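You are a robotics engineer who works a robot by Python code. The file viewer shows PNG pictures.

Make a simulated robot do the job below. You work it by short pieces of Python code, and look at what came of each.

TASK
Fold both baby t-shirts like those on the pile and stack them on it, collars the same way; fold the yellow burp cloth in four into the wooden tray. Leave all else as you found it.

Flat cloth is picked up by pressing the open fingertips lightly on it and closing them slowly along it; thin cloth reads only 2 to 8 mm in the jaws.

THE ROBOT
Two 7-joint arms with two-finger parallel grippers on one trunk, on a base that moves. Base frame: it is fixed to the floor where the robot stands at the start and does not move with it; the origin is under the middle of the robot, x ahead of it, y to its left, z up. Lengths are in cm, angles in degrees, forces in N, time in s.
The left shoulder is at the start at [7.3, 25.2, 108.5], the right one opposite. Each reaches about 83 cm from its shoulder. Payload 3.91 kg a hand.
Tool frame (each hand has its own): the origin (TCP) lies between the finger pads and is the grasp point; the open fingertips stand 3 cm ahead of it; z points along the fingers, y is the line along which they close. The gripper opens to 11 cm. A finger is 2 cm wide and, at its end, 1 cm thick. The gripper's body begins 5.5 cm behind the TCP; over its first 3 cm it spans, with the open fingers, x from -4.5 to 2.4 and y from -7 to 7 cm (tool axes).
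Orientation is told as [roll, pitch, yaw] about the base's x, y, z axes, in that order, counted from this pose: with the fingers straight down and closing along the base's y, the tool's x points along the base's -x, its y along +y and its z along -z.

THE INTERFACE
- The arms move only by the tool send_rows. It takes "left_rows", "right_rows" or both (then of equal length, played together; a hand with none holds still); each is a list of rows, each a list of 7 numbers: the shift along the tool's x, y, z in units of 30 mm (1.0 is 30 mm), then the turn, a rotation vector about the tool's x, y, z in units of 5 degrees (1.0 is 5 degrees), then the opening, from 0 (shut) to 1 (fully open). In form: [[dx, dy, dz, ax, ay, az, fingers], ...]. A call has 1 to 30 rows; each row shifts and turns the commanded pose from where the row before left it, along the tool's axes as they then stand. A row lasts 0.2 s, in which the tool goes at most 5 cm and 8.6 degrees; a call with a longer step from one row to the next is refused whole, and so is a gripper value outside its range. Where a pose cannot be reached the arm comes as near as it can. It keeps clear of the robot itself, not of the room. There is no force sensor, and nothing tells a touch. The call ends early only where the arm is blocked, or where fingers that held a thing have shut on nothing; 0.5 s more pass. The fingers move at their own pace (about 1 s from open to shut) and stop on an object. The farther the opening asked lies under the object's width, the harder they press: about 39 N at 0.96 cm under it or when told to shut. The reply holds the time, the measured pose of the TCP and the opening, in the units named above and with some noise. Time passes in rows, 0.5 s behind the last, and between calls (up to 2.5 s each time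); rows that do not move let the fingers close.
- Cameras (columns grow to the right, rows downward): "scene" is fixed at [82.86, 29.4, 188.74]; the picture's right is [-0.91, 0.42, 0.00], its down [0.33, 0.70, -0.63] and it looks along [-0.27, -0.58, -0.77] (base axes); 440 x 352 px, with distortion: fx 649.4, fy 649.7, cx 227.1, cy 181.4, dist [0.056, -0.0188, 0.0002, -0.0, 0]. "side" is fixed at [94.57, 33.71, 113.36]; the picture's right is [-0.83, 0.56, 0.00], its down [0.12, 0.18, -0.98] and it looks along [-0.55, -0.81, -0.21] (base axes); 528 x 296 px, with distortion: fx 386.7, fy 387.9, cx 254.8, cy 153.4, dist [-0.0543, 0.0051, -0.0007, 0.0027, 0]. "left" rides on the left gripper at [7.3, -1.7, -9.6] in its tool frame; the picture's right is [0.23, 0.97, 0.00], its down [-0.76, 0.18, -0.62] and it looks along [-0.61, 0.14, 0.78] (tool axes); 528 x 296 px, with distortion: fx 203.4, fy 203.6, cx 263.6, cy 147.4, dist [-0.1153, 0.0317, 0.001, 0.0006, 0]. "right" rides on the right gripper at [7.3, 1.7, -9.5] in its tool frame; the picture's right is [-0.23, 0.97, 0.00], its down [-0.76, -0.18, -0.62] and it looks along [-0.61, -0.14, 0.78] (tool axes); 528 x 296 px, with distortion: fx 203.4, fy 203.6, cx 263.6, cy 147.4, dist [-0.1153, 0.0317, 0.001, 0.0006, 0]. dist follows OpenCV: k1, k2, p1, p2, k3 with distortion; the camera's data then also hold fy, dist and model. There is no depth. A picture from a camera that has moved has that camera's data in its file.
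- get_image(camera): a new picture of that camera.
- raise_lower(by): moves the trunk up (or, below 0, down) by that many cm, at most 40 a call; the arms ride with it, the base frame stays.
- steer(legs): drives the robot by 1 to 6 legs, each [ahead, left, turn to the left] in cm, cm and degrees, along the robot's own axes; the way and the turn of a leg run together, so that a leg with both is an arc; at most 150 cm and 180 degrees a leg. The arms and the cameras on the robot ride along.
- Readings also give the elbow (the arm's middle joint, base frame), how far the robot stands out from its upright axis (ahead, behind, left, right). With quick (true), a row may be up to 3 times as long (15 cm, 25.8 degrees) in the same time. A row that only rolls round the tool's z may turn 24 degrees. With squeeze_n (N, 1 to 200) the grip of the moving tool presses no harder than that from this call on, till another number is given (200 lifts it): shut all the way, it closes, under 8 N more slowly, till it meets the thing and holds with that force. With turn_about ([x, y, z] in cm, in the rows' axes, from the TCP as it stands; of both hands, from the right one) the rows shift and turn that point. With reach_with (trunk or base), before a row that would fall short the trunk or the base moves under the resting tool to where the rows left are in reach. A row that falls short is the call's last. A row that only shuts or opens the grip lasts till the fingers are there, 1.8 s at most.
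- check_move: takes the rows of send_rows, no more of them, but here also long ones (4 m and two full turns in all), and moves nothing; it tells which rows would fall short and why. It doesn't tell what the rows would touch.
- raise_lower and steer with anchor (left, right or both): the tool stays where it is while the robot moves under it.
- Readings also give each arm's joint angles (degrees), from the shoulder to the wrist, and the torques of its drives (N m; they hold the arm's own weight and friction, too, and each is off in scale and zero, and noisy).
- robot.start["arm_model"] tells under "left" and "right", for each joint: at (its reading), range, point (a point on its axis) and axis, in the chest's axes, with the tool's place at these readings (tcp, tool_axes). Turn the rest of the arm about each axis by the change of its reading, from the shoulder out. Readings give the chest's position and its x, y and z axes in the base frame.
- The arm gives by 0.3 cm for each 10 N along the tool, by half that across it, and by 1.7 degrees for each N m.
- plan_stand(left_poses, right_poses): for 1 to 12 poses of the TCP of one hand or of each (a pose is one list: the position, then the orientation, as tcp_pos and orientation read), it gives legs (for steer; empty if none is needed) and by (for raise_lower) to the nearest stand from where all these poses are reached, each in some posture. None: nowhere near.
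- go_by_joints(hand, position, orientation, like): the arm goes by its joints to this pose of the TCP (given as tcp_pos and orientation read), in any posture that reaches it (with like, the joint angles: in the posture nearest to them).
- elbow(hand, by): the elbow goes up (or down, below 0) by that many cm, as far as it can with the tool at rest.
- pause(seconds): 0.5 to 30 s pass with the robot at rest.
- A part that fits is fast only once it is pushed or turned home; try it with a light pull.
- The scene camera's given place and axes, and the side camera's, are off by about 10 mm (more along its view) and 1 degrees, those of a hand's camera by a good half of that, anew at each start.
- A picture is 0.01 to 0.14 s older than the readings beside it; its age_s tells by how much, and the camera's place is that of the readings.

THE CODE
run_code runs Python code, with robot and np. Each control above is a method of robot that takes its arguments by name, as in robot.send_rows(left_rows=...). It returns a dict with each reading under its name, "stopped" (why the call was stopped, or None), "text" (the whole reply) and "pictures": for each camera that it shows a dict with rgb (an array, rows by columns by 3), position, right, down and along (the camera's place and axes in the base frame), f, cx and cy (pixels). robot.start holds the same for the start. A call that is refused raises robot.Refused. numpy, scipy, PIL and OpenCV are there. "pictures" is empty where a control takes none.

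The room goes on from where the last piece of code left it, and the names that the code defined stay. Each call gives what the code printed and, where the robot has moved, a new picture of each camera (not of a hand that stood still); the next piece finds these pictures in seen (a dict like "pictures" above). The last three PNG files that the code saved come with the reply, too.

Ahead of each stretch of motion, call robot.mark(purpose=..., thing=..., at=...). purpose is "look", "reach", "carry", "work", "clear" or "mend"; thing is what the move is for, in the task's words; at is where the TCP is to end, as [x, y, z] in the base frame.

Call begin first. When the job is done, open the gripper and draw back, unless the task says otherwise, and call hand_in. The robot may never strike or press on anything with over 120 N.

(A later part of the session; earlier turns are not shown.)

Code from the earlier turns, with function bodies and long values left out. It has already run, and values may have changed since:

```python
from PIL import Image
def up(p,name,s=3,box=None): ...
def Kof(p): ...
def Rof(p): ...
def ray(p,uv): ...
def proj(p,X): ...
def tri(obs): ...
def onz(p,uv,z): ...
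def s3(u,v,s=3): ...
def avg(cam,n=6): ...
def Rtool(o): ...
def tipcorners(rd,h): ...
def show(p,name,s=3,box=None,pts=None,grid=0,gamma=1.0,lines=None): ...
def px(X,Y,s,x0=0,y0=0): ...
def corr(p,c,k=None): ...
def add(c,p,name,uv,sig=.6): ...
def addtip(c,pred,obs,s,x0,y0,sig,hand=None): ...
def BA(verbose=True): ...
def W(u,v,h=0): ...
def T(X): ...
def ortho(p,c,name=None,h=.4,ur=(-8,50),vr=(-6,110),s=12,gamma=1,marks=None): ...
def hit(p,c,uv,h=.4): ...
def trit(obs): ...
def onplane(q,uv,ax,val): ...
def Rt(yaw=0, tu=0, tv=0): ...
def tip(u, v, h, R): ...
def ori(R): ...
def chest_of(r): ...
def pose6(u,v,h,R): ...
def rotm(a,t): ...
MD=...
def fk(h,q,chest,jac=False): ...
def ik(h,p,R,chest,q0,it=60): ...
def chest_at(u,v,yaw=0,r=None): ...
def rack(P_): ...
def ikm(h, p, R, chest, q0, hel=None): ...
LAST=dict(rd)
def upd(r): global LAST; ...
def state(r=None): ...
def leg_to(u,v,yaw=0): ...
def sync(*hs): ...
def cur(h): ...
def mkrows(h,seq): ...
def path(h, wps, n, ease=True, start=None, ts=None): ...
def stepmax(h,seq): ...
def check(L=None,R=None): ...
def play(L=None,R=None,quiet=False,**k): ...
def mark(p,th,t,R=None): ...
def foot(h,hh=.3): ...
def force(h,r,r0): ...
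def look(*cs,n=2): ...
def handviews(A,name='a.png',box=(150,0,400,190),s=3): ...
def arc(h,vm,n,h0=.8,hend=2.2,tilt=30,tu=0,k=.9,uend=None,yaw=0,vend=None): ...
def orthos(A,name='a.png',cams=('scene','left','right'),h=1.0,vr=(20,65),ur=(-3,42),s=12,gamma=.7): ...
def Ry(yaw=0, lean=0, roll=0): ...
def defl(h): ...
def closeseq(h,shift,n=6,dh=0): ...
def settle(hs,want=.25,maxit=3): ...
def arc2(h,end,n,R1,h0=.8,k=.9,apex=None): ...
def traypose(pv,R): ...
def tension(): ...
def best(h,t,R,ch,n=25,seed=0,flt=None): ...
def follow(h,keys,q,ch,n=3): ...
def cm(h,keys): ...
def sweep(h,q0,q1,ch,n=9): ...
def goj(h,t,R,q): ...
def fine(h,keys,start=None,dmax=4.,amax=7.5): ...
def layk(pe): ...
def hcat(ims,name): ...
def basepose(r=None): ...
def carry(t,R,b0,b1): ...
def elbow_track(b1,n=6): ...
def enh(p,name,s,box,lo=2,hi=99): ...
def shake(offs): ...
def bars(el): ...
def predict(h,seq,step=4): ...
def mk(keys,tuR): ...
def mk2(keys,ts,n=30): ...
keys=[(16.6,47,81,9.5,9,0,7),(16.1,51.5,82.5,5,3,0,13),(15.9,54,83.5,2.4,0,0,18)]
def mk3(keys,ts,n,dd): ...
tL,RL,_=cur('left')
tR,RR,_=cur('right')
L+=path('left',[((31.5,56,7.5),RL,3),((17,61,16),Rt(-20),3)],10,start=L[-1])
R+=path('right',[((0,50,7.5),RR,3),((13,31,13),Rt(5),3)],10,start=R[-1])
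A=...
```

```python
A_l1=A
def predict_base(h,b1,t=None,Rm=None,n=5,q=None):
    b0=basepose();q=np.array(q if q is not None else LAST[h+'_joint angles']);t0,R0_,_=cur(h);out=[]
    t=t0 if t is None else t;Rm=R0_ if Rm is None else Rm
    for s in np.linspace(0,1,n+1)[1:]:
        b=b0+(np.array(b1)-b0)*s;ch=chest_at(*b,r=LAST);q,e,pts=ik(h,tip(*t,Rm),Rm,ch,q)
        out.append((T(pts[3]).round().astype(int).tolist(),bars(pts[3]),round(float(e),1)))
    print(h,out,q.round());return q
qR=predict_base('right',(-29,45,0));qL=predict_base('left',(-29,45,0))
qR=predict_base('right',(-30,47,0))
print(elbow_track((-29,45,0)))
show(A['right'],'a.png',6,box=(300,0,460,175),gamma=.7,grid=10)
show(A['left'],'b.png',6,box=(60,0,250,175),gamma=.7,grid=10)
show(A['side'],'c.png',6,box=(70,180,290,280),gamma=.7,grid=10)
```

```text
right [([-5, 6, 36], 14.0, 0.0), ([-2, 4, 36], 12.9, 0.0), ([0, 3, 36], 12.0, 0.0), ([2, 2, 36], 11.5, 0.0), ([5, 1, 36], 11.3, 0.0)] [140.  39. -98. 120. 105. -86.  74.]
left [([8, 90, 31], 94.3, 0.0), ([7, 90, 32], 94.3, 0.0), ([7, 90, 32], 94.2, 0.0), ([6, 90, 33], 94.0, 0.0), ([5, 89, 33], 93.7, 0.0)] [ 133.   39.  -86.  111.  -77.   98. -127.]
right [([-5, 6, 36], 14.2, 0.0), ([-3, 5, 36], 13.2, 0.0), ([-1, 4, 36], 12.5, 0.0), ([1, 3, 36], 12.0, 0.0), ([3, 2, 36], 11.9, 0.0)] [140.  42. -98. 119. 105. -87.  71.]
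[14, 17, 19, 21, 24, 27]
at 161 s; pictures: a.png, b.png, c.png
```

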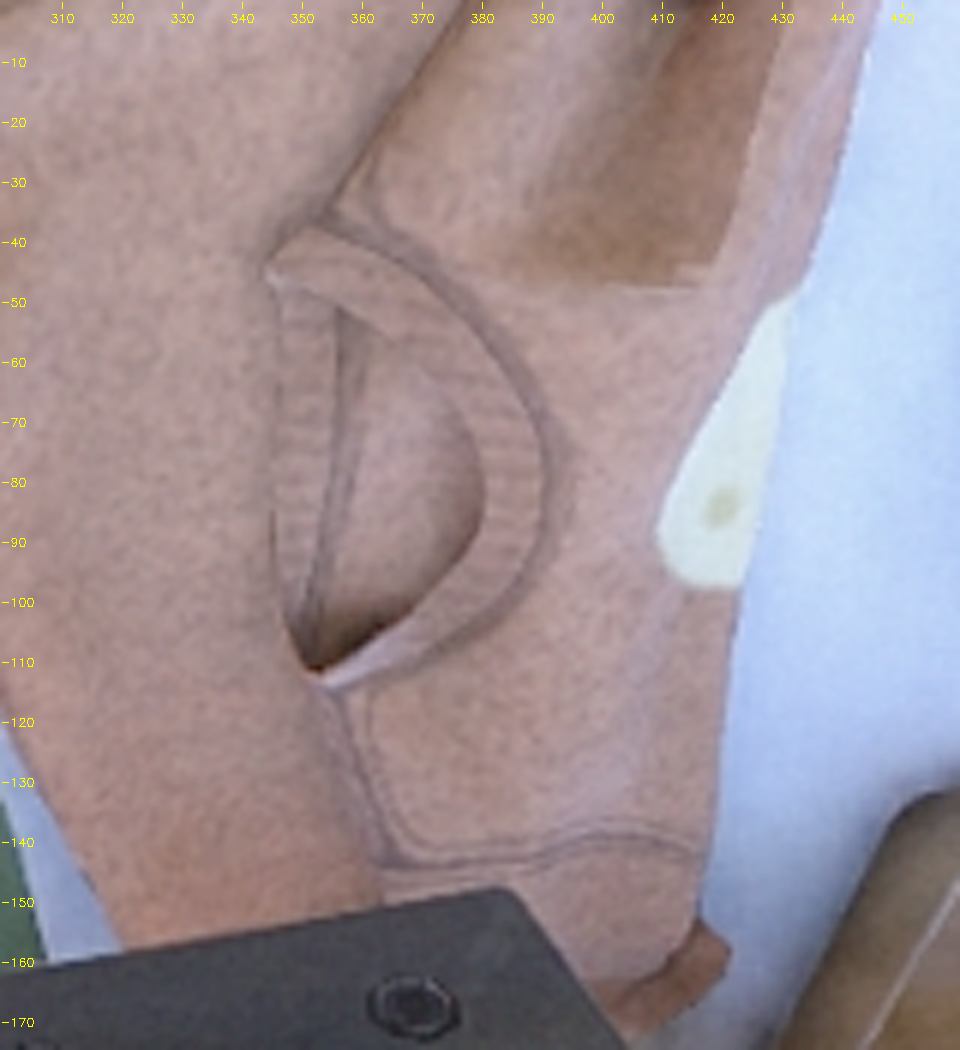

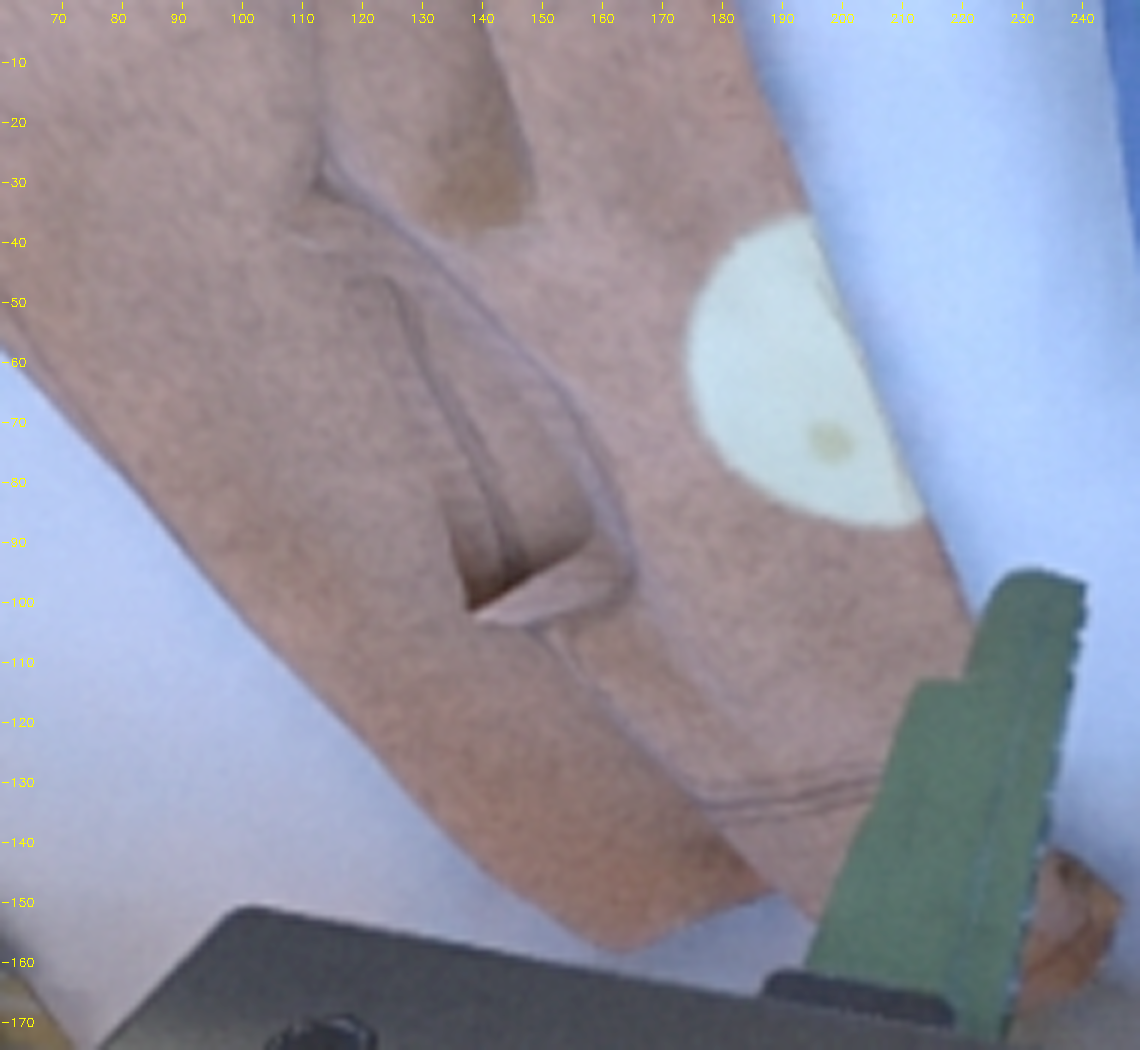

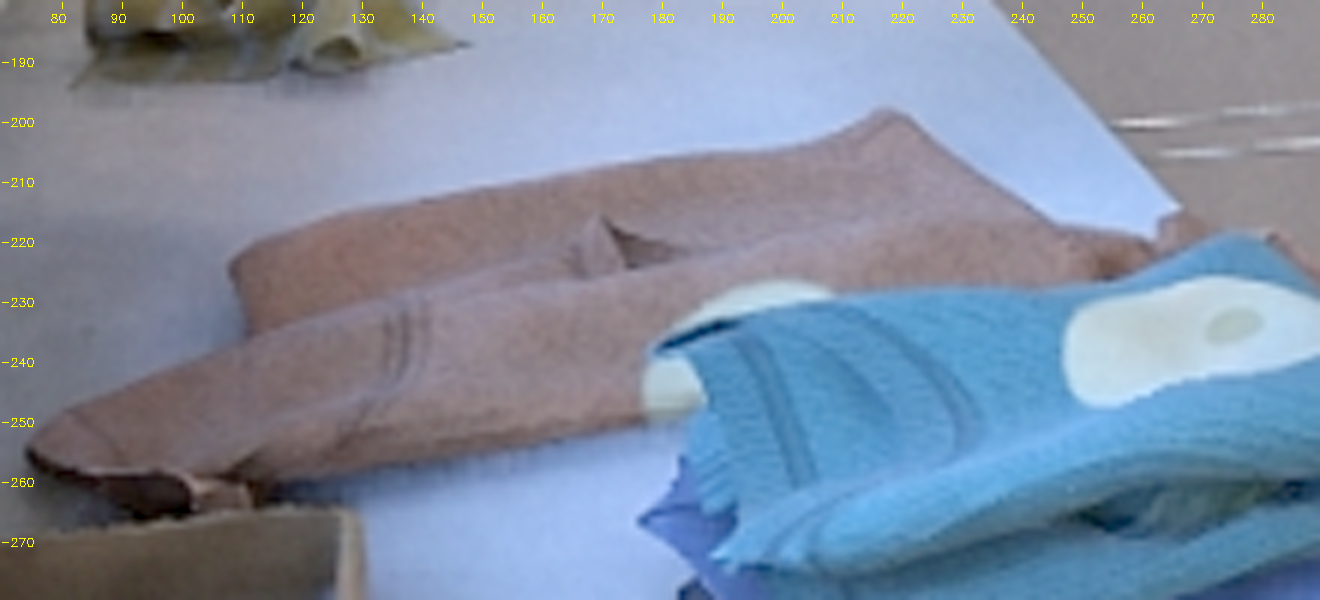

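```python
print(trit([(A['right'],'right',(364,143)),(A['left'],'left',(175,134.5)),(A['side'],'side',(137,231))]))
print(trit([(A['right'],'right',(355.5,115)),(A['left'],'left',(148,104))]))
print(trit([(A['right'],'right',(354,36)),(A['left'],'left',(113,31))]))
print(trit([(A['right'],'right',(352,113)),(A['left'],'left',(138,102)),(A['side'],'side',(170,215.5))]))
print('edge near',hit(A['right'],'right',(376,1),1.3),hit(A['left'],'left',(112,2),1.3))
show(A['scene'],'a.png',6,box=(200,260,300,340),gamma=.7,grid=10)
# reach for the regrip and the lay
ch=chest_at(-29,45,0,r=LAST)
for h,t,Rm,q in(('right',(26.5,45,1.2),Ry(22),qR),('left',(6.5,45.5,1.2),Ry(-28),qL)):
    q2,e,pts=ik(h,tip(*t,Rm),Rm,ch,q);print(h,q2.round(),round(e,2),T(pts[3]).round())
print(MD['left'][5].T,MD['right'][5].T)
```

```text
(array([26.9, 45.5,  1.6]), [0.11, 0.44, 0.33])
(array([21.2, 43.4,  2. ]), [0.06, 0.06])
(array([11. , 42.5,  1.1]), [0.12, 0.12])
(array([20.3, 42.5,  2.7]), [0.05, 0.16, 0.13])
edge near [ 7.5 44.5  1.3] [ 8.2 44.1  1.3]
right [ 124.    8. -102.   75.   96.  -79.   45.] 0.0 [12. 18. 28.]
left [ 120.   14.  -97.  119.  -94.   84. -103.] 0.0 [11. 76. 27.]
[[ -66.  -23. -147.    2. -164. -115. -172.]
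 [ 170.  147.  147.  144.  164.  115.  172.]] [[ -66.  -23. -147.    2. -164. -115. -172.]
 [ 170.  147.  147.  144.  164.  115.  172.]]
at 161 s; pictures: a.png
```

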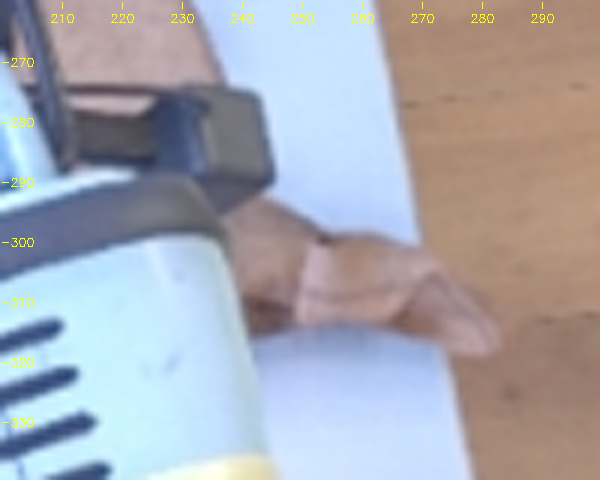

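```python
R=path('right',[((19.5,37.5,10),Ry(15),3)],6);L=path('left',[((6,54.5,13),Ry(-24),3)],6)
q=LAST['right_joint angles']
for t,Rm,w in R: q,e,pts=ik('right',tip(*t,Rm),Rm,chest_of(LAST),q)
predict_base('right',(-29,45.5,0),R[-1][0],R[-1][1],q=q)
if check(L,R):
    mark('reach','orange t-shirt',(26.8,45.9,1.3),Ry(22));play(L,R,quiet=True)
    r=upd(robot.steer(legs=[leg_to(-29,45.5,0)],anchor='both'));sync();state();print(bars(LAST['right_elbow']))
    A=look('scene','side','left','right')
    orthos(A,'a.png',cams=('scene','left','right'),h=1.3,vr=(28,60),ur=(-5,40),s=14)
    Image.fromarray(np.vstack([show(A[c],None,2,gamma=.7) for c in('left','right')])).save('c.png')
```

```text
right [([-1, 15, 33], 22.7, 0.0), ([1, 13, 33], 20.6, 0.0), ([4, 11, 34], 19.1, 0.0), ([6, 10, 34], 17.9, 0.0), ([9, 9, 34], 17.0, 0.0)] [135.  26. -99. 103. 102. -84.  60.]
left 6 step (np.float64(2.7), np.float64(0.8))
right 6 step (np.float64(2.0), np.float64(2.0))
check: right hand would fall short: row 5 (row 5: the arm would meet the robot's body; short by 0.3 cm and 0.0 degrees; the last pose is in reach with the trunk moved by 5.0 cm; with reach_with the robot looks for a place from which the rows are in reach)
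at 161 s; pictures: scene, side
```

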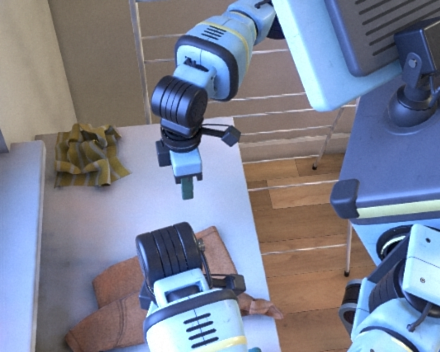

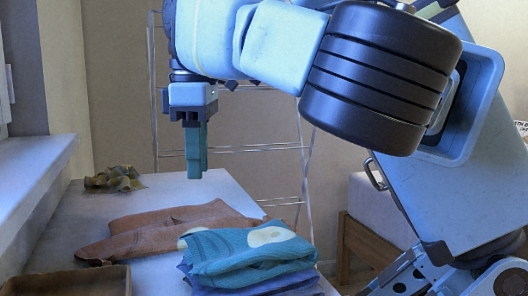

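```python
R=path('right',[((18.5,35,11),Ry(15),3)],6);L=path('left',[((6,54.5,13),Ry(-24),3)],6)
q=LAST['right_joint angles']
for t,Rm,w in R: q,e,pts=ik('right',tip(*t,Rm),Rm,chest_of(LAST),q)
predict_base('right',(-29,45.5,0),R[-1][0],R[-1][1],q=q)
if check(L,R):
    mark('reach','orange t-shirt',(26.8,45.9,1.3),Ry(22));play(L,R,quiet=True)
    r=upd(robot.steer(legs=[leg_to(-29,45.5,0)],anchor='both'));sync();state();print(bars(LAST['right_elbow']))
    A=look('scene','side','left','right')
    orthos(A,'a.png',cams=('scene','left','right'),h=1.3,vr=(28,60),ur=(-5,40),s=14)
    Image.fromarray(np.vstack([show(A[c],None,2,gamma=.7) for c in('left','right')])).save('c.png')
```

```text
right [([-2, 12, 34], 20.0, 0.0), ([0, 10, 34], 18.2, 0.0), ([3, 8, 34], 16.8, 0.0), ([5, 7, 35], 15.8, 0.0), ([8, 6, 35], 15.0, 0.0)] [136.  31. -99. 107. 102. -85.  60.]
left 6 step (np.float64(2.7), np.float64(0.8))
right 6 step (np.float64(1.4), np.float64(2.0))
check: every row is in reach
left tip [ 5.94 54.52 13.  ] ori(table) [  0.1  -0.1 -24.3] w 3.07 elb [ 8. 85. 34.] q [133, 31, -87, 130, -76, 90, -105]
right tip [18.46 35.06 11.05] ori(table) [-0.1 -0.1 15.1] w 2.81 elb [ 8.  6. 35.] q [137, 30, -99, 107, 103, -85, 60]
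base [-28.9  45.5] -0.4 chest [26.98, -19.22, 109.62] t 167.6 stopped None rack 13
14.8
at 168 s; pictures: scene, right, left, side, a.png, c.png
```

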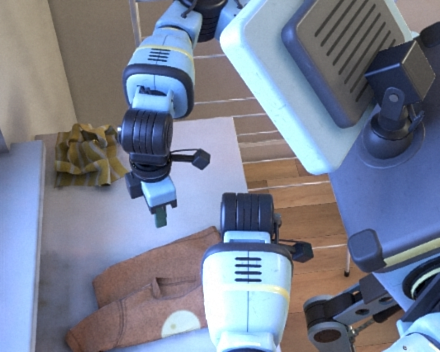

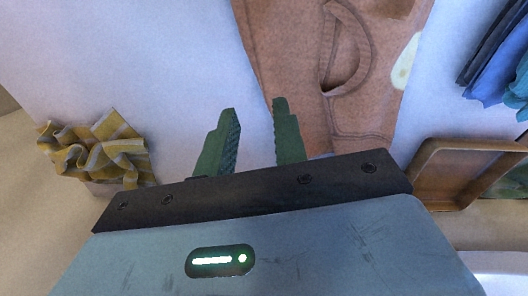

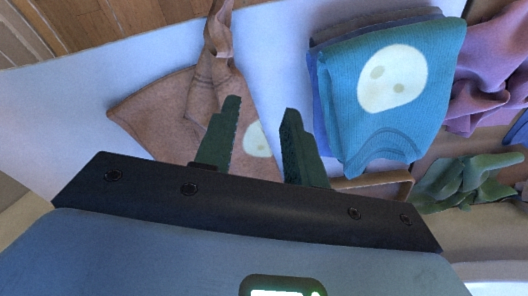

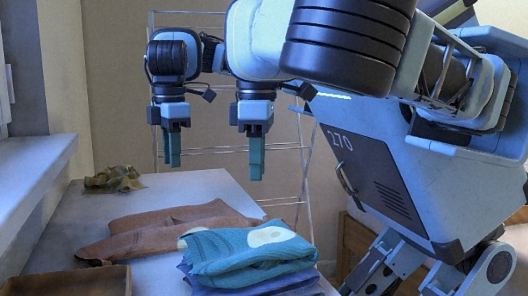

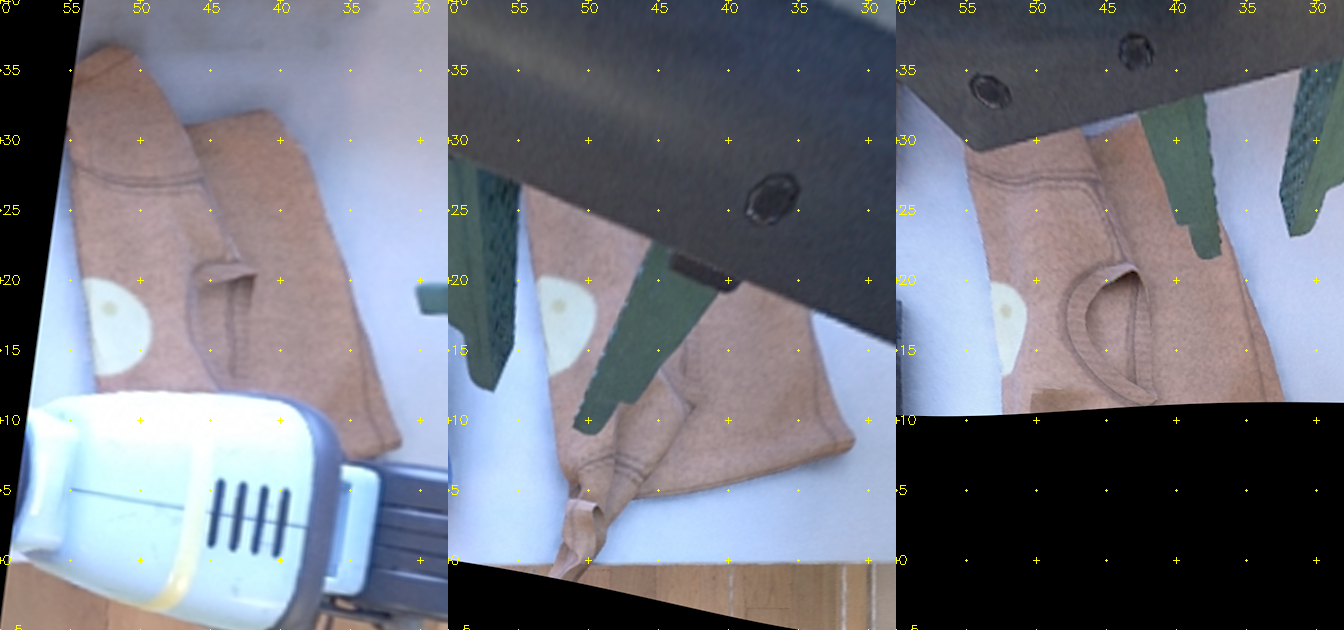

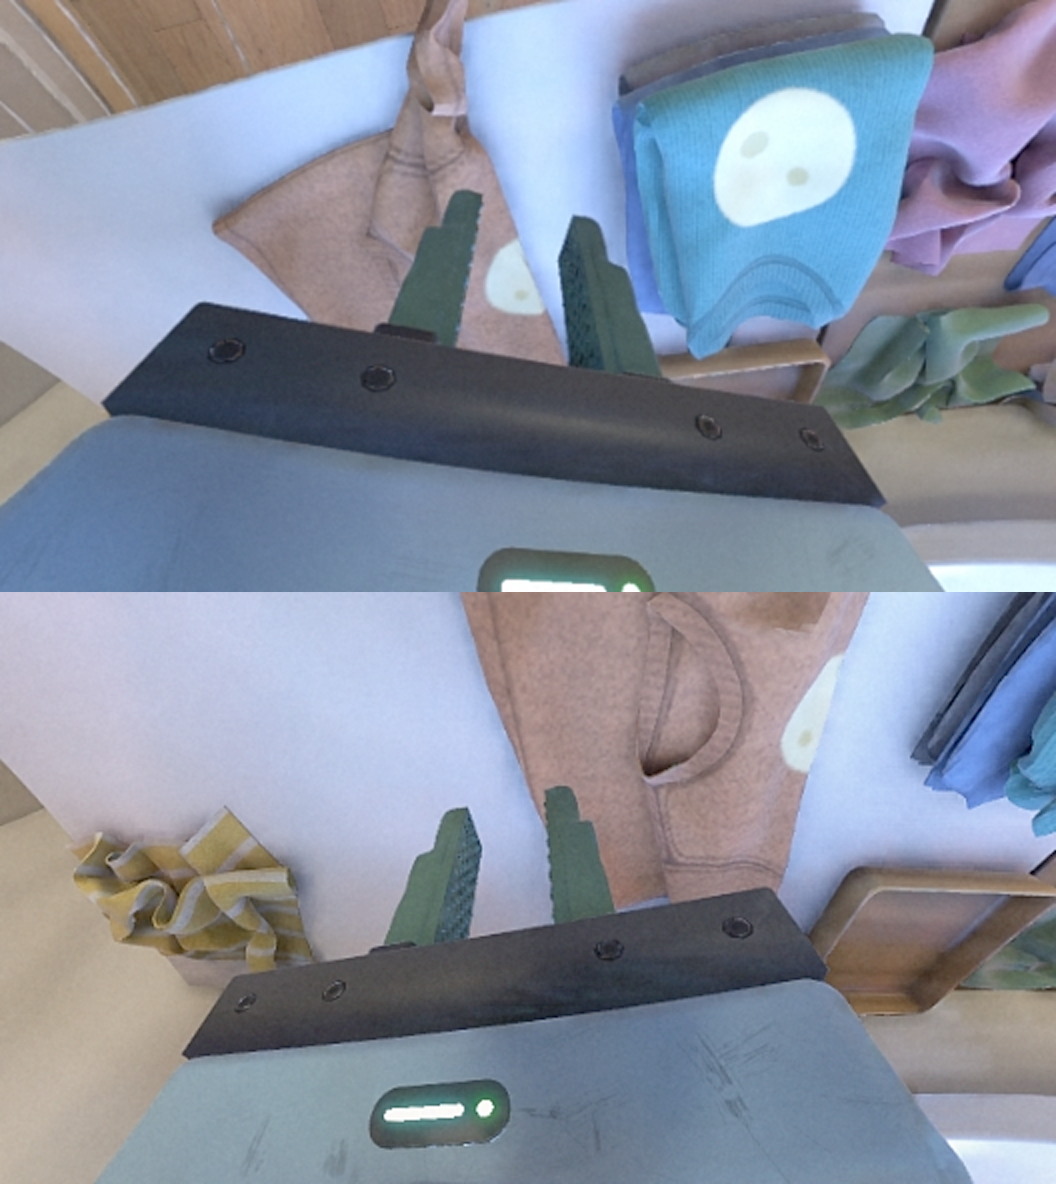

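```python
A_l2=A
show(A['left'],'a.png',8,box=(165,0,275,140),gamma=.6,grid=10)
for uv in[(188,82),(186,117),(197,62),(187,100)]: print(uv,hit(A['left'],'left',uv,1.3))
```

```text
(188, 82) [ 6.3 45.   1.3]
(186, 117) [11.  42.8  1.3]
(197, 62) [ 4.1 47.   1.3]
(187, 100) [ 8.6 44.   1.3]
at 168 s; pictures: a.png
```

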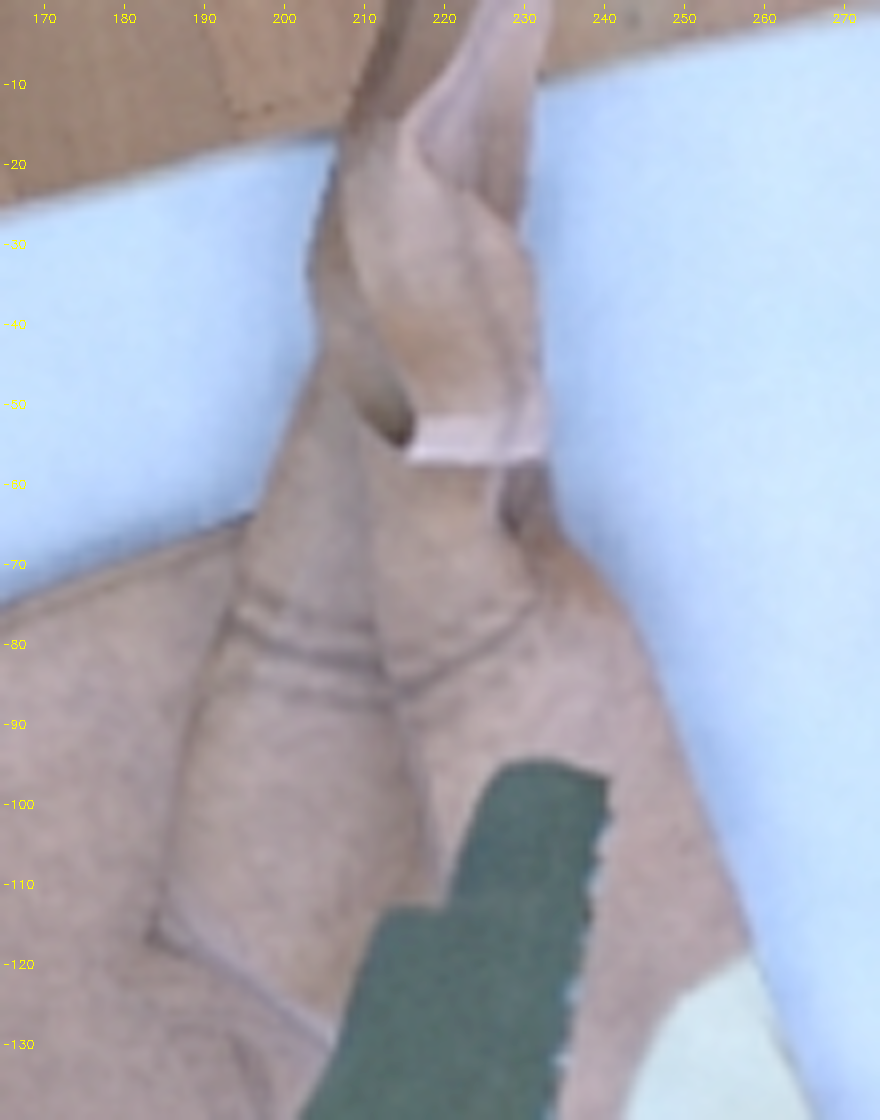

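```python
RR=Ry(21);RL=Ry(-30)
L=path('left',[((6.3,49,7),RL,2.8),((6.6,46.2,3.4),RL,2.8)],8);R=path('right',[((25,43.5,7),RR,2.8),((26.3,46.05,3.6),RR,2.8)],8)
if check(L,R):
    mark('reach','orange t-shirt',(26.3,46.05,1.2),RR);play(L,R)
    A=look('left','right')
    Image.fromarray(np.hstack([show(A[c],None,5,(190,40,340,170),gamma=.6,lines=foot(c,1.3)) for c in('left','right')])).save('a.png')
```

```text
left 8 step (np.float64(2.0), np.float64(1.4))
right 8 step (np.float64(2.4), np.float64(1.3))
check: every row is in reach
left tip [ 6.61 46.18  3.3 ] ori(table) [ -0.2   0.1 -29.9] w 2.76 elb [11. 77. 28.] q [123, 15, -96, 120, -91, 84, -105]
right tip [26.27 46.07  3.6 ] ori(table) [ 0.   0.  20.9] w 2.81 elb [12. 19. 30.] q [126, 7, -101, 76, 98, -81, 46]
base [-28.9  45.5] -0.4 chest [26.98, -19.24, 109.7] t 169.6 stopped None rack 27
err {'left': [0.02, -0.01, -0.1], 'right': [-0.03, 0.02, 0.0]}
at 170 s; pictures: scene, right, left, side, a.png
```

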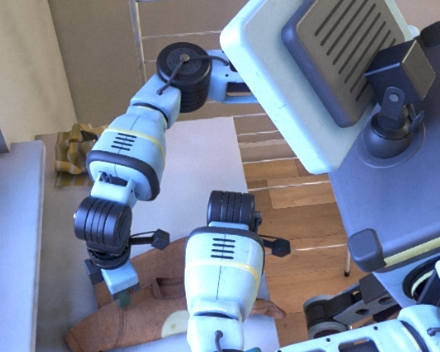

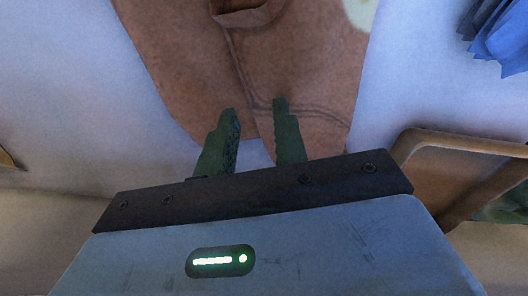

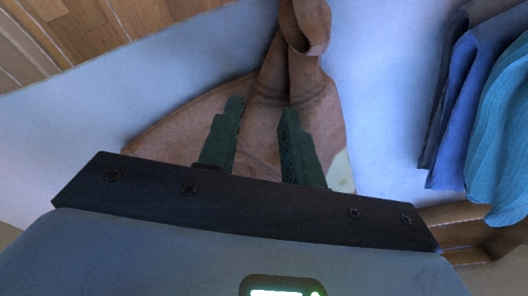

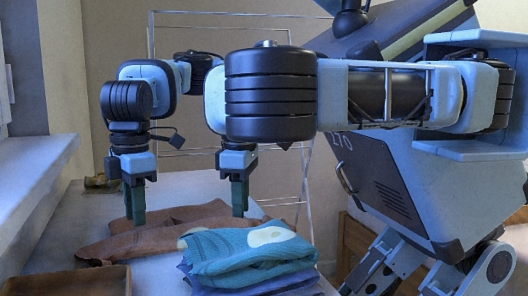

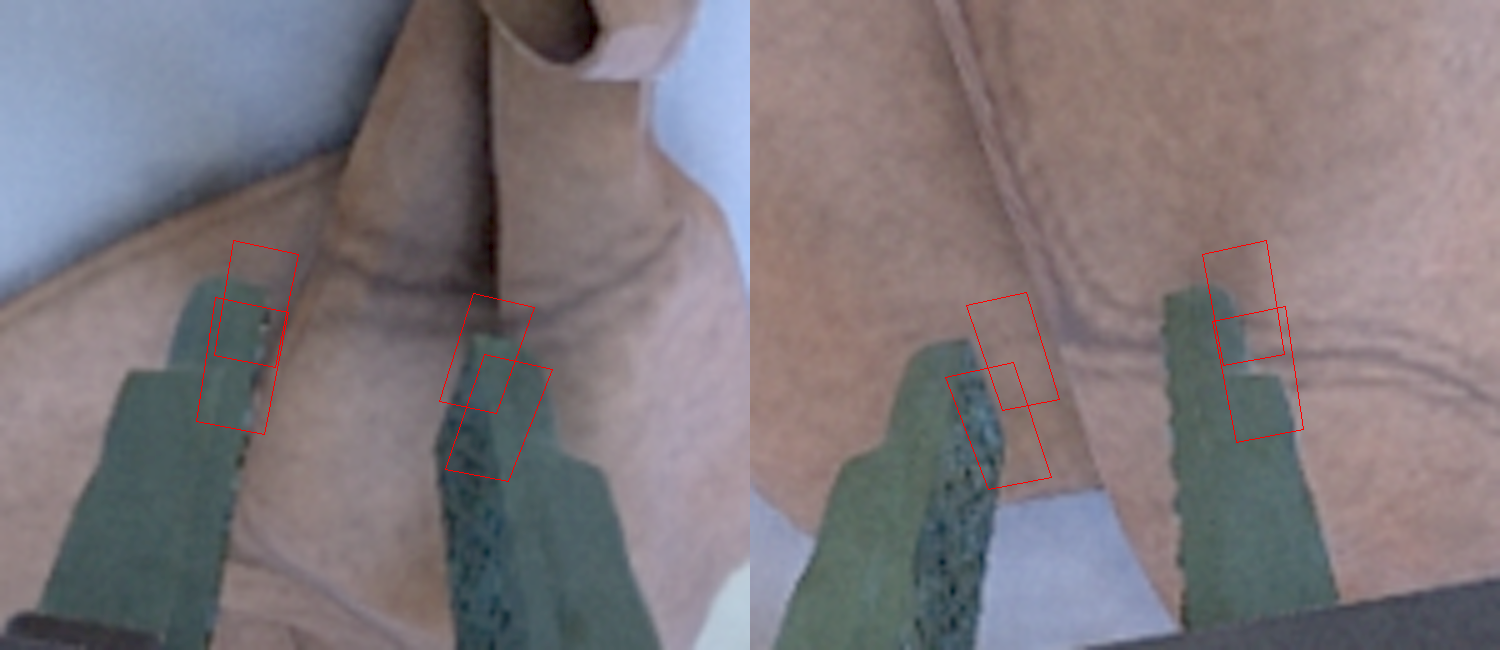

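```python
L=path('left',[((6.4,45.85,1.0),RL,2.3)],4);R=path('right',[((26.3,46.15,1.0),RR,2.8)],4)
mark('reach','orange t-shirt',(26.3,46.15,1.0),RR);play(L,R);print(defl('left'),defl('right'))
A=look('left','right')
Image.fromarray(np.hstack([show(A[c],None,5,(190,40,340,170),gamma=.6) for c in('left','right')])).save('a.png')
```

```text
left tip [ 6.43 45.9   1.09] ori(table) [  0.    0.1 -30. ] w 2.17 elb [12. 76. 27.] q [121, 14, -98, 119, -94, 82, -105]
right tip [26.31 46.17  1.04] ori(table) [ 0.1 -0.1 21. ] w 2.81 elb [12. 19. 28.] q [123, 7, -102, 75, 96, -79, 46]
base [-28.9  45.5] -0.4 chest [26.95, -19.22, 109.75] t 171.1 stopped None rack 28
err {'left': [0.03, 0.05, 0.09], 'right': [0.01, 0.01, 0.04]}
0.09 0.04
at 171 s; pictures: scene, right, left, side, a.png
```

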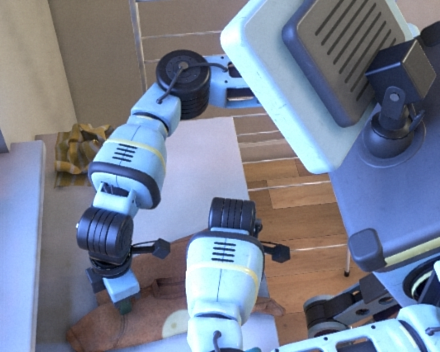

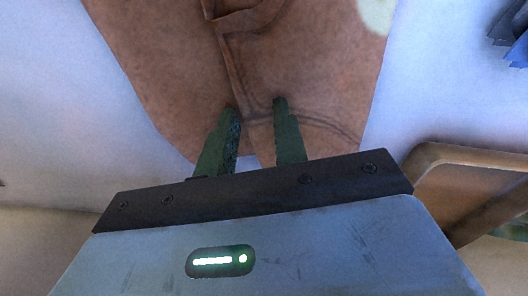

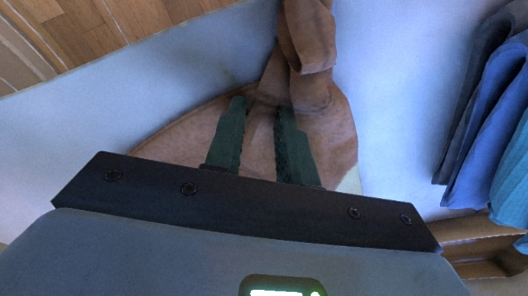

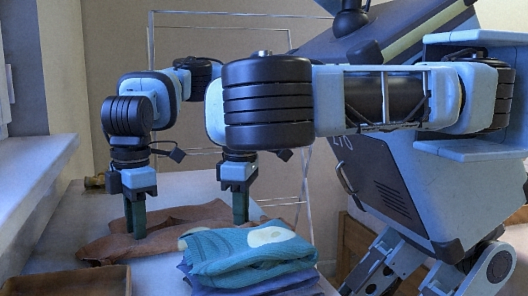

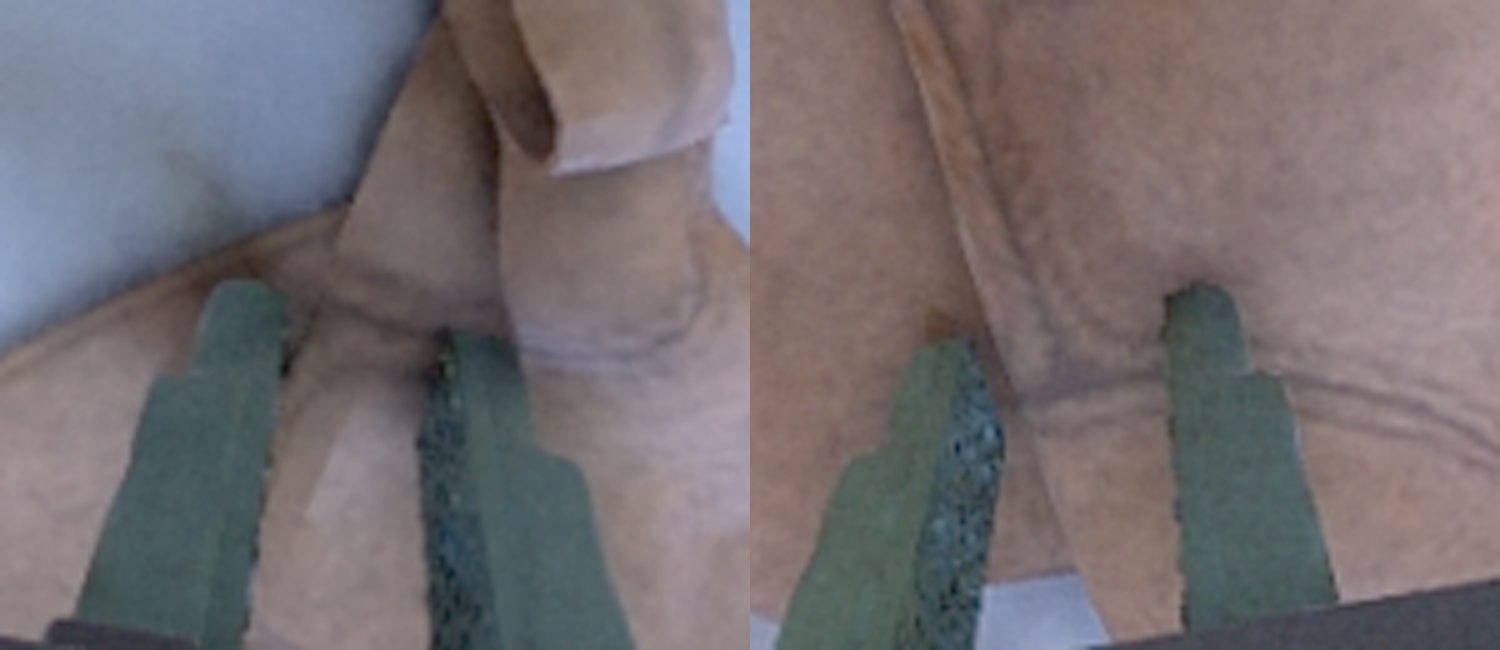

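```python
L=closeseq('left',2.3*.42,6,-.03);R=closeseq('right',2.8*.42,6,-.03)
mark('work','orange t-shirt',(26,47.5,6),RR);play(L,R,quiet=True);print(LAST['left_grip_width'],LAST['right_grip_width'])
tL=cur('left')[0];tR=cur('right')[0]
L=path('left',[(tL+[-.3,1,5.5],Ry(-28),0)],4);R=path('right',[(tR+[.3,1,5.5],Ry(17),0)],4)
play(L,R)
A=look('left','right','side','scene')
Image.fromarray(np.hstack([show(A[c],None,3,(130,0,390,180),gamma=.6) for c in('left','right')])).save('a.png')
show(A['side'],'c.png',5,box=(70,150,300,280),gamma=.7)
```

```text
0.27 0.35
left tip [ 6.59 47.74  6.48] ori(table) [  0.2  -0.1 -28.2] w 0.27 elb [11. 78. 30.] q [126, 18, -93, 122, -86, 86, -104]
right tip [26.15 48.29  6.49] ori(table) [ 0.   0.  16.9] w 0.35 elb [12. 21. 31.] q [128, 4, -99, 72, 100, -84, 51]
base [-28.9  45.5] -0.4 chest [26.99, -19.24, 109.62] t 174.1 stopped None rack 29
err {'left': [-0.0, 0.04, 0.01], 'right': [-0.03, 0.04, 0.02]}
at 174 s; pictures: scene, right, left, side, a.png, c.png
```

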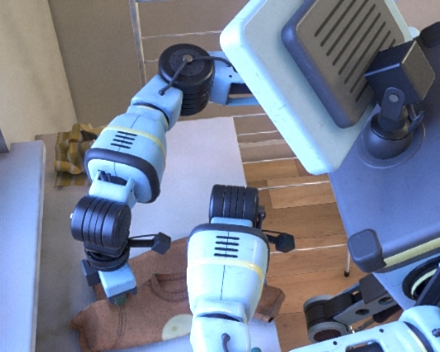

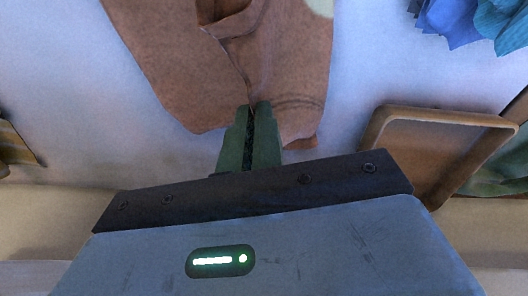

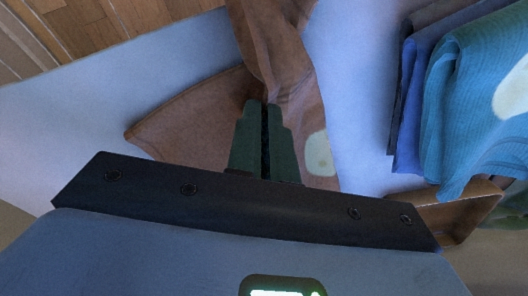

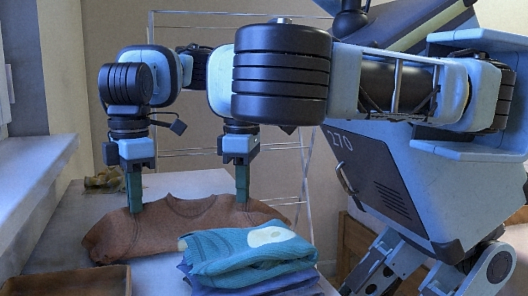

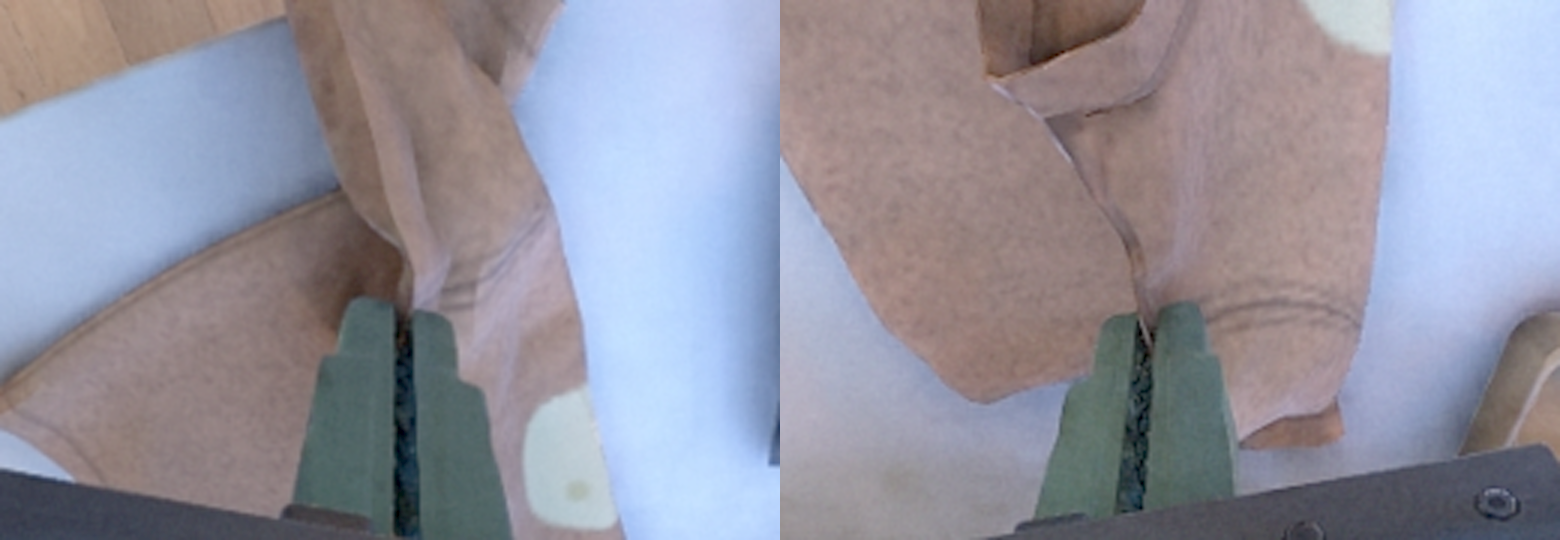

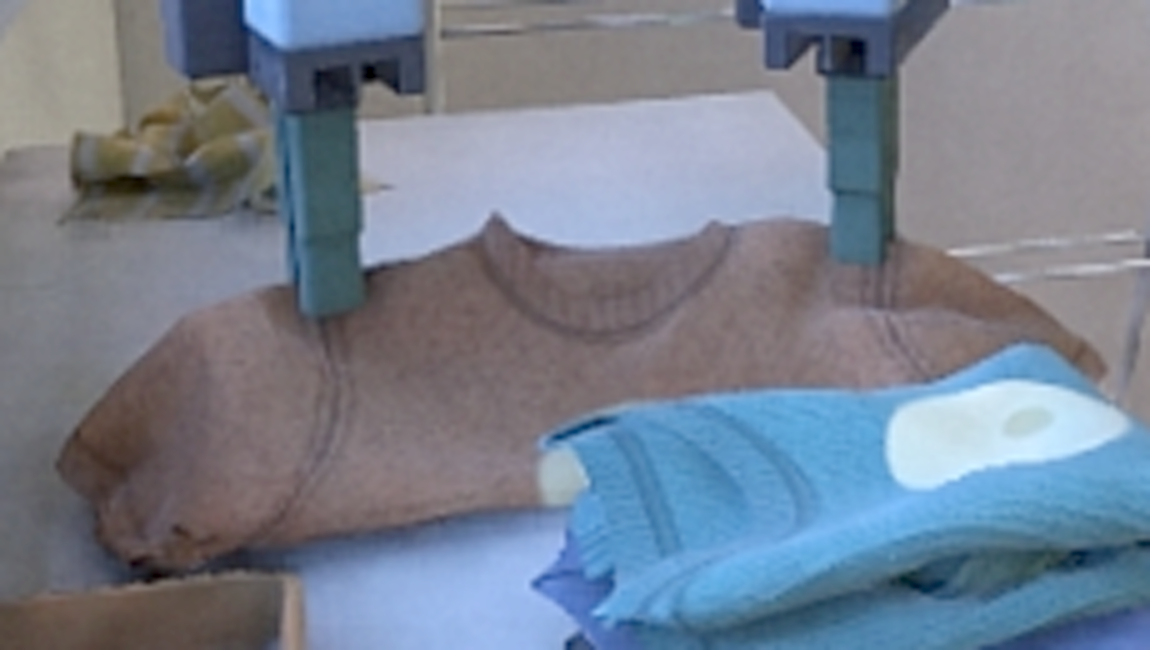

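```python
def mk4(keys,ts,n,d0=10.1,sL=None,sR=None,ease=True):
    kL=[];kR=[]
    for cu,cv,th,hh,yL,tuL,tvL,yR,tuR,tvR in keys:
        d=d0*np.array([np.sin(np.radians(th)),np.cos(np.radians(th))])
        kL.append(((cu+d[0],cv+d[1],hh),Rt(yaw=yL,tu=tuL,tv=tvL),0));kR.append(((cu-d[0],cv-d[1],hh),Rt(yaw=yR,tu=tuR,tv=tvR),0))
    return path('left',kL,n,ts=ts,start=sL,ease=ease),path('right',kR,n,ts=ts,start=sR,ease=ease)
keys=[(15,48,-86,18,-28,0,0,5,5,0),(10.5,47.5,-62,29,-34,0,-5,-25,0,0),(3.5,46.5,-28,33.5,-42,-5,-8,-60,-10,-5),(-2.5,45,-5,31,-48,-10,-10,-85,-18,-8),(-2.5,42,0,20,-50,-10,-10,-92,-15,-8)]
L,R=mk4(keys,[0,5,11,17,23,29],28)
predict('right',R,2);predict('left',L,4);check(L,R)
keys2=[(6,39,0,13,-50,0,-8,-98,-5,-3),(18,38,0,7,-50,10,-8,-100,10,0),(29.5,38,0,2,-50,20,-8,-100,20,3)]
L2,R2=mk4(keys2,[0,5,11,17],17,sL=L[-1],sR=R[-1])
predict('right',R+R2,3);predict('left',L+L2,5);check(L+L2,R+R2)
```

```text
right [([11, 21, 33], 27.7), ([11, 20, 35], 26.1), ([10, 19, 38], 24.5), ([9, 19, 40], 23.1), ([8, 17, 43], 20.7), ([6, 15, 45], 18.5), ([5, 13, 47], 16.5), ([3, 11, 48], 14.5), ([1, 9, 50], 13.2), ([-1, 8, 50], 12.3), ([-1, 7, 50], 11.3), ([-1, 6, 50], 10.2), ([-1, 6, 49], 9.7), ([-1, 6, 49], 9.7)]
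left [([10, 79, 34], np.float64(0.0)), ([9, 80, 39], np.float64(0.0)), ([6, 83, 41], np.float64(0.0)), ([5, 86, 41], np.float64(0.0)), ([6, 86, 40], np.float64(0.0)), ([7, 86, 37], np.float64(0.0)), ([8, 85, 33], np.float64(0.0))]
left 28 step (np.float64(2.6), np.float64(2.1))
right 28 step (np.float64(3.0), np.float64(7.9))
check: left hand would fall short: row 9, 10, 11, 12, 13, 14, 15, 16 (row 9: the arm would meet the robot's body; short by 2.2 cm and 1.0 degrees; the last pose is in reach with the trunk moved by 5.0 cm; with reach_with the robot looks for a place from which the rows are in reach)
right hand would fall short: row 18, 19 (row 18: the arm would meet the other arm; short by 1.8 cm and 4.0 degrees; another posture of the arm reaches the last pose; with reach_with the robot looks for a place from which the rows are in reach)
right [([11, 20, 34], 26.9), ([10, 19, 38], 24.5), ([9, 18, 41], 22.0), ([6, 15, 45], 18.5), ([3, 12, 48], 15.4), ([1, 9, 50], 13.2), ([-1, 8, 50], 11.9), ([-1, 6, 50], 10.2), ([-1, 6, 49], 9.6), ([-1, 5, 49], 8.6), ([-1, 4, 48], 7.3), ([0, 4, 47], 8.1), ([2, 9, 48], 12.2), ([4, 9, 45], 12.8), ([6, 10, 43], 13.7)]
left [([10, 79, 35], np.float64(0.0)), ([7, 82, 40], np.float64(0.0)), ([5, 85, 41], np.float64(0.0)), ([6, 86, 40], np.float64(0.0)), ([7, 86, 36], np.float64(0.0)), ([9, 84, 32], np.float64(0.0)), ([10, 82, 29], np.float64(0.0)), ([10, 81, 26], np.float64(0.0)), ([11, 80, 24], np.float64(0.0))]
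left 45 step (np.float64(2.7), np.float64(2.2))
right 45 step (np.float64(3.0), np.float64(7.9))
check: left hand would fall short: row 5, 6, 7, 8, 9, 10 (row 5: the arm would meet the robot's body; short by 2.2 cm and 1.0 degrees; the last pose is in reach with the trunk moved by 10.0 cm; with reach_with the robot looks for a place from which the rows are in reach)
right hand would fall short: row 10, 14, 15 (row 10: the arm would meet the other arm; short by 4.6 cm and 10.0 degrees; another posture of the arm reaches the last pose; with reach_with the robot looks for a place from which the rows are in reach)
at 174 s; pictures: scene, side
```

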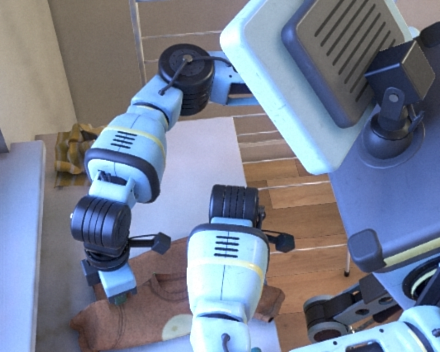

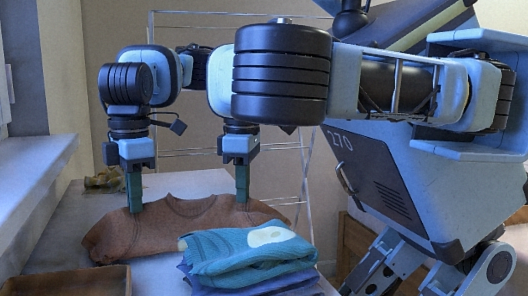

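```python
qL0=np.array(LAST['left_joint angles']);qR0=np.array(LAST['right_joint angles'])
def tst(b,poses):
    ch=chest_at(*b,r=LAST);out=[]
    for nm,h,t,Rm in poses:
        q,e,pts=ik(h,tip(*t,Rm),Rm,ch,qL0 if h=='left' else qR0,it=100)
        out.append(f"{nm}: e{e:.1f} j2 {q[1]:.0f} j4 {q[3]:.0f} j6 {q[5]:.0f} j7 {q[6]:.0f}"+(f" bars {bars(pts[3])}" if h=='right' else ''))
    print(b);print('\n'.join('   '+o for o in out))
poses=[('R cuffL','right',(20.5,57.5,1),Rt(-20,12,8)),('R cuffL end','right',(20.5,33,2.5),Rt(20,8,-27)),('R cuffR','right',(20.5,18.5,1),Rt(20,8,0)),('R cuffR end','right',(20.5,43,2.5),Rt(-20,8,27)),
('L hemR','left',(1.5,24.7,1),Rt(0,0,0)),('L hemR end','left',(1.5,37,2.5),Rt(0,0,27)),('L lay','left',(28.5,48,2),Rt(-50,20,-8)),('R lay','right',(28.5,28,2),Rt(-100,20,3)),('R edge','right',(-2,31,22),Rt(-80,0,0)),('L edge','left',(-2,51,22),Rt(-45,0,0))]
for b in[(-29,45.5,0),(-37,45,0),(-38,45,4),(-40,44,0)]: tst(b,poses)
```

```text
(-29, 45.5, 0)
   R cuffL: e0.0 j2 -2 j4 87 j6 -67 j7 112 bars 32.8
   R cuffL end: e0.0 j2 14 j4 101 j6 -93 j7 65 bars 22.6
   R cuffR: e0.0 j2 57 j4 116 j6 -73 j7 40 bars 10.0
   R cuffR end: e0.0 j2 35 j4 111 j6 -53 j7 97 bars 17.8
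   L hemR: e1.0 j2 -23 j4 83 j6 86 j7 -73
   L hemR end: e0.0 j2 -21 j4 89 j6 102 j7 -72
   L lay: e0.0 j2 20 j4 96 j6 69 j7 -150
   R lay: e0.0 j2 41 j4 107 j6 -66 j7 171 bars 15.9
   R edge: e0.0 j2 43 j4 140 j6 -82 j7 172 bars 3.8
   L edge: e0.0 j2 20 j4 130 j6 96 j7 -111
(-37, 45, 0)
   R cuffL: e0.0 j2 -6 j4 65 j6 -67 j7 94 bars 35.5
   R cuffL end: e0.0 j2 10 j4 81 j6 -92 j7 50 bars 25.3
   R cuffR: e0.0 j2 47 j4 97 j6 -72 j7 30 bars 12.6
   R cuffR end: e0.0 j2 28 j4 91 j6 -55 j7 81 bars 20.6
   L hemR: e0.0 j2 -22 j4 71 j6 84 j7 -87
   L hemR end: e0.0 j2 -19 j4 77 j6 103 j7 -86
   L lay: e0.0 j2 14 j4 75 j6 66 j7 -166
   R lay: e0.0 j2 32 j4 86 j6 -63 j7 158 bars 18.9
   R edge: e0.0 j2 41 j4 127 j6 -88 j7 165 bars 5.2
   L edge: e0.0 j2 23 j4 119 j6 99 j7 -126
(-38, 45, 4)
   R cuffL: e0.0 j2 -1 j4 69 j6 -67 j7 96 bars 35.0
   R cuffL end: e0.0 j2 15 j4 84 j6 -92 j7 51 bars 25.0
   R cuffR: e0.0 j2 53 j4 98 j6 -73 j7 31 bars 12.5
   R cuffR end: e0.0 j2 34 j4 94 j6 -55 j7 82 bars 20.4
   L hemR: e4.4 j2 -23 j4 64 j6 88 j7 -93
   L hemR end: e0.5 j2 -23 j4 70 j6 107 j7 -91
   L lay: e0.1 j2 6 j4 65 j6 65 j7 -172
   R lay: e0.0 j2 38 j4 88 j6 -63 j7 158 bars 18.8
   R edge: e0.0 j2 46 j4 129 j6 -90 j7 166 bars 5.6
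   L edge: e0.0 j2 19 j4 114 j6 99 j7 -131
(-40, 44, 0)
   R cuffL: e0.0 j2 -11 j4 52 j6 -68 j7 85 bars 37.5
   R cuffL end: e0.0 j2 6 j4 71 j6 -91 j7 44 bars 26.9
   R cuffR: e0.0 j2 42 j4 88 j6 -72 j7 27 bars 13.6
   R cuffR end: e0.0 j2 24 j4 82 j6 -57 j7 76 bars 21.9
   L hemR: e0.0 j2 -21 j4 68 j6 84 j7 -92
   L hemR end: e0.0 j2 -18 j4 74 j6 103 j7 -91
   L lay: e0.3 j2 12 j4 66 j6 63 j7 -172
   R lay: e0.0 j2 27 j4 76 j6 -62 j7 153 bars 20.1
   R edge: e0.0 j2 38 j4 121 j6 -89 j7 161 bars 5.6
   L edge: e0.0 j2 25 j4 115 j6 100 j7 -132
at 174 s; pictures: none, as the robot has not moved
```

```python
keys=[(16.3,47.5,-82,17,-27,0,-3,8,5,-3),(14,46.5,-55,28,-30,-3,-10,-15,-3,-10),(10.5,45,-22,33.3,-36,-8,-15,-40,-10,-15),(8,43.5,0,34,-40,-10,-18,-55,-12,-16)]
L,R=mk4(keys,[0,5,11,17,22],22)
predict('right',R,2);predict('left',L,4);check(L,R)
```

```text
right [([11, 21, 33], 27.8), ([11, 20, 35], 26.4), ([10, 20, 38], 24.9), ([9, 20, 40], 24.3), ([8, 19, 42], 23.0), ([7, 18, 44], 21.6), ([6, 16, 46], 19.7), ([4, 15, 48], 18.2), ([2, 13, 49], 16.8), ([1, 12, 50], 15.9), ([0, 11, 51], 15.4)]
left [([10, 80, 33], np.float64(0.0)), ([8, 82, 37], np.float64(0.0)), ([6, 85, 39], np.float64(0.0)), ([6, 86, 39], np.float64(0.0)), ([6, 86, 38], np.float64(0.0))]
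left 22 step (np.float64(2.5), np.float64(1.9))
right 22 step (np.float64(2.8), np.float64(5.4))
check: every row is in reach
at 174 s; pictures: scene, side
```

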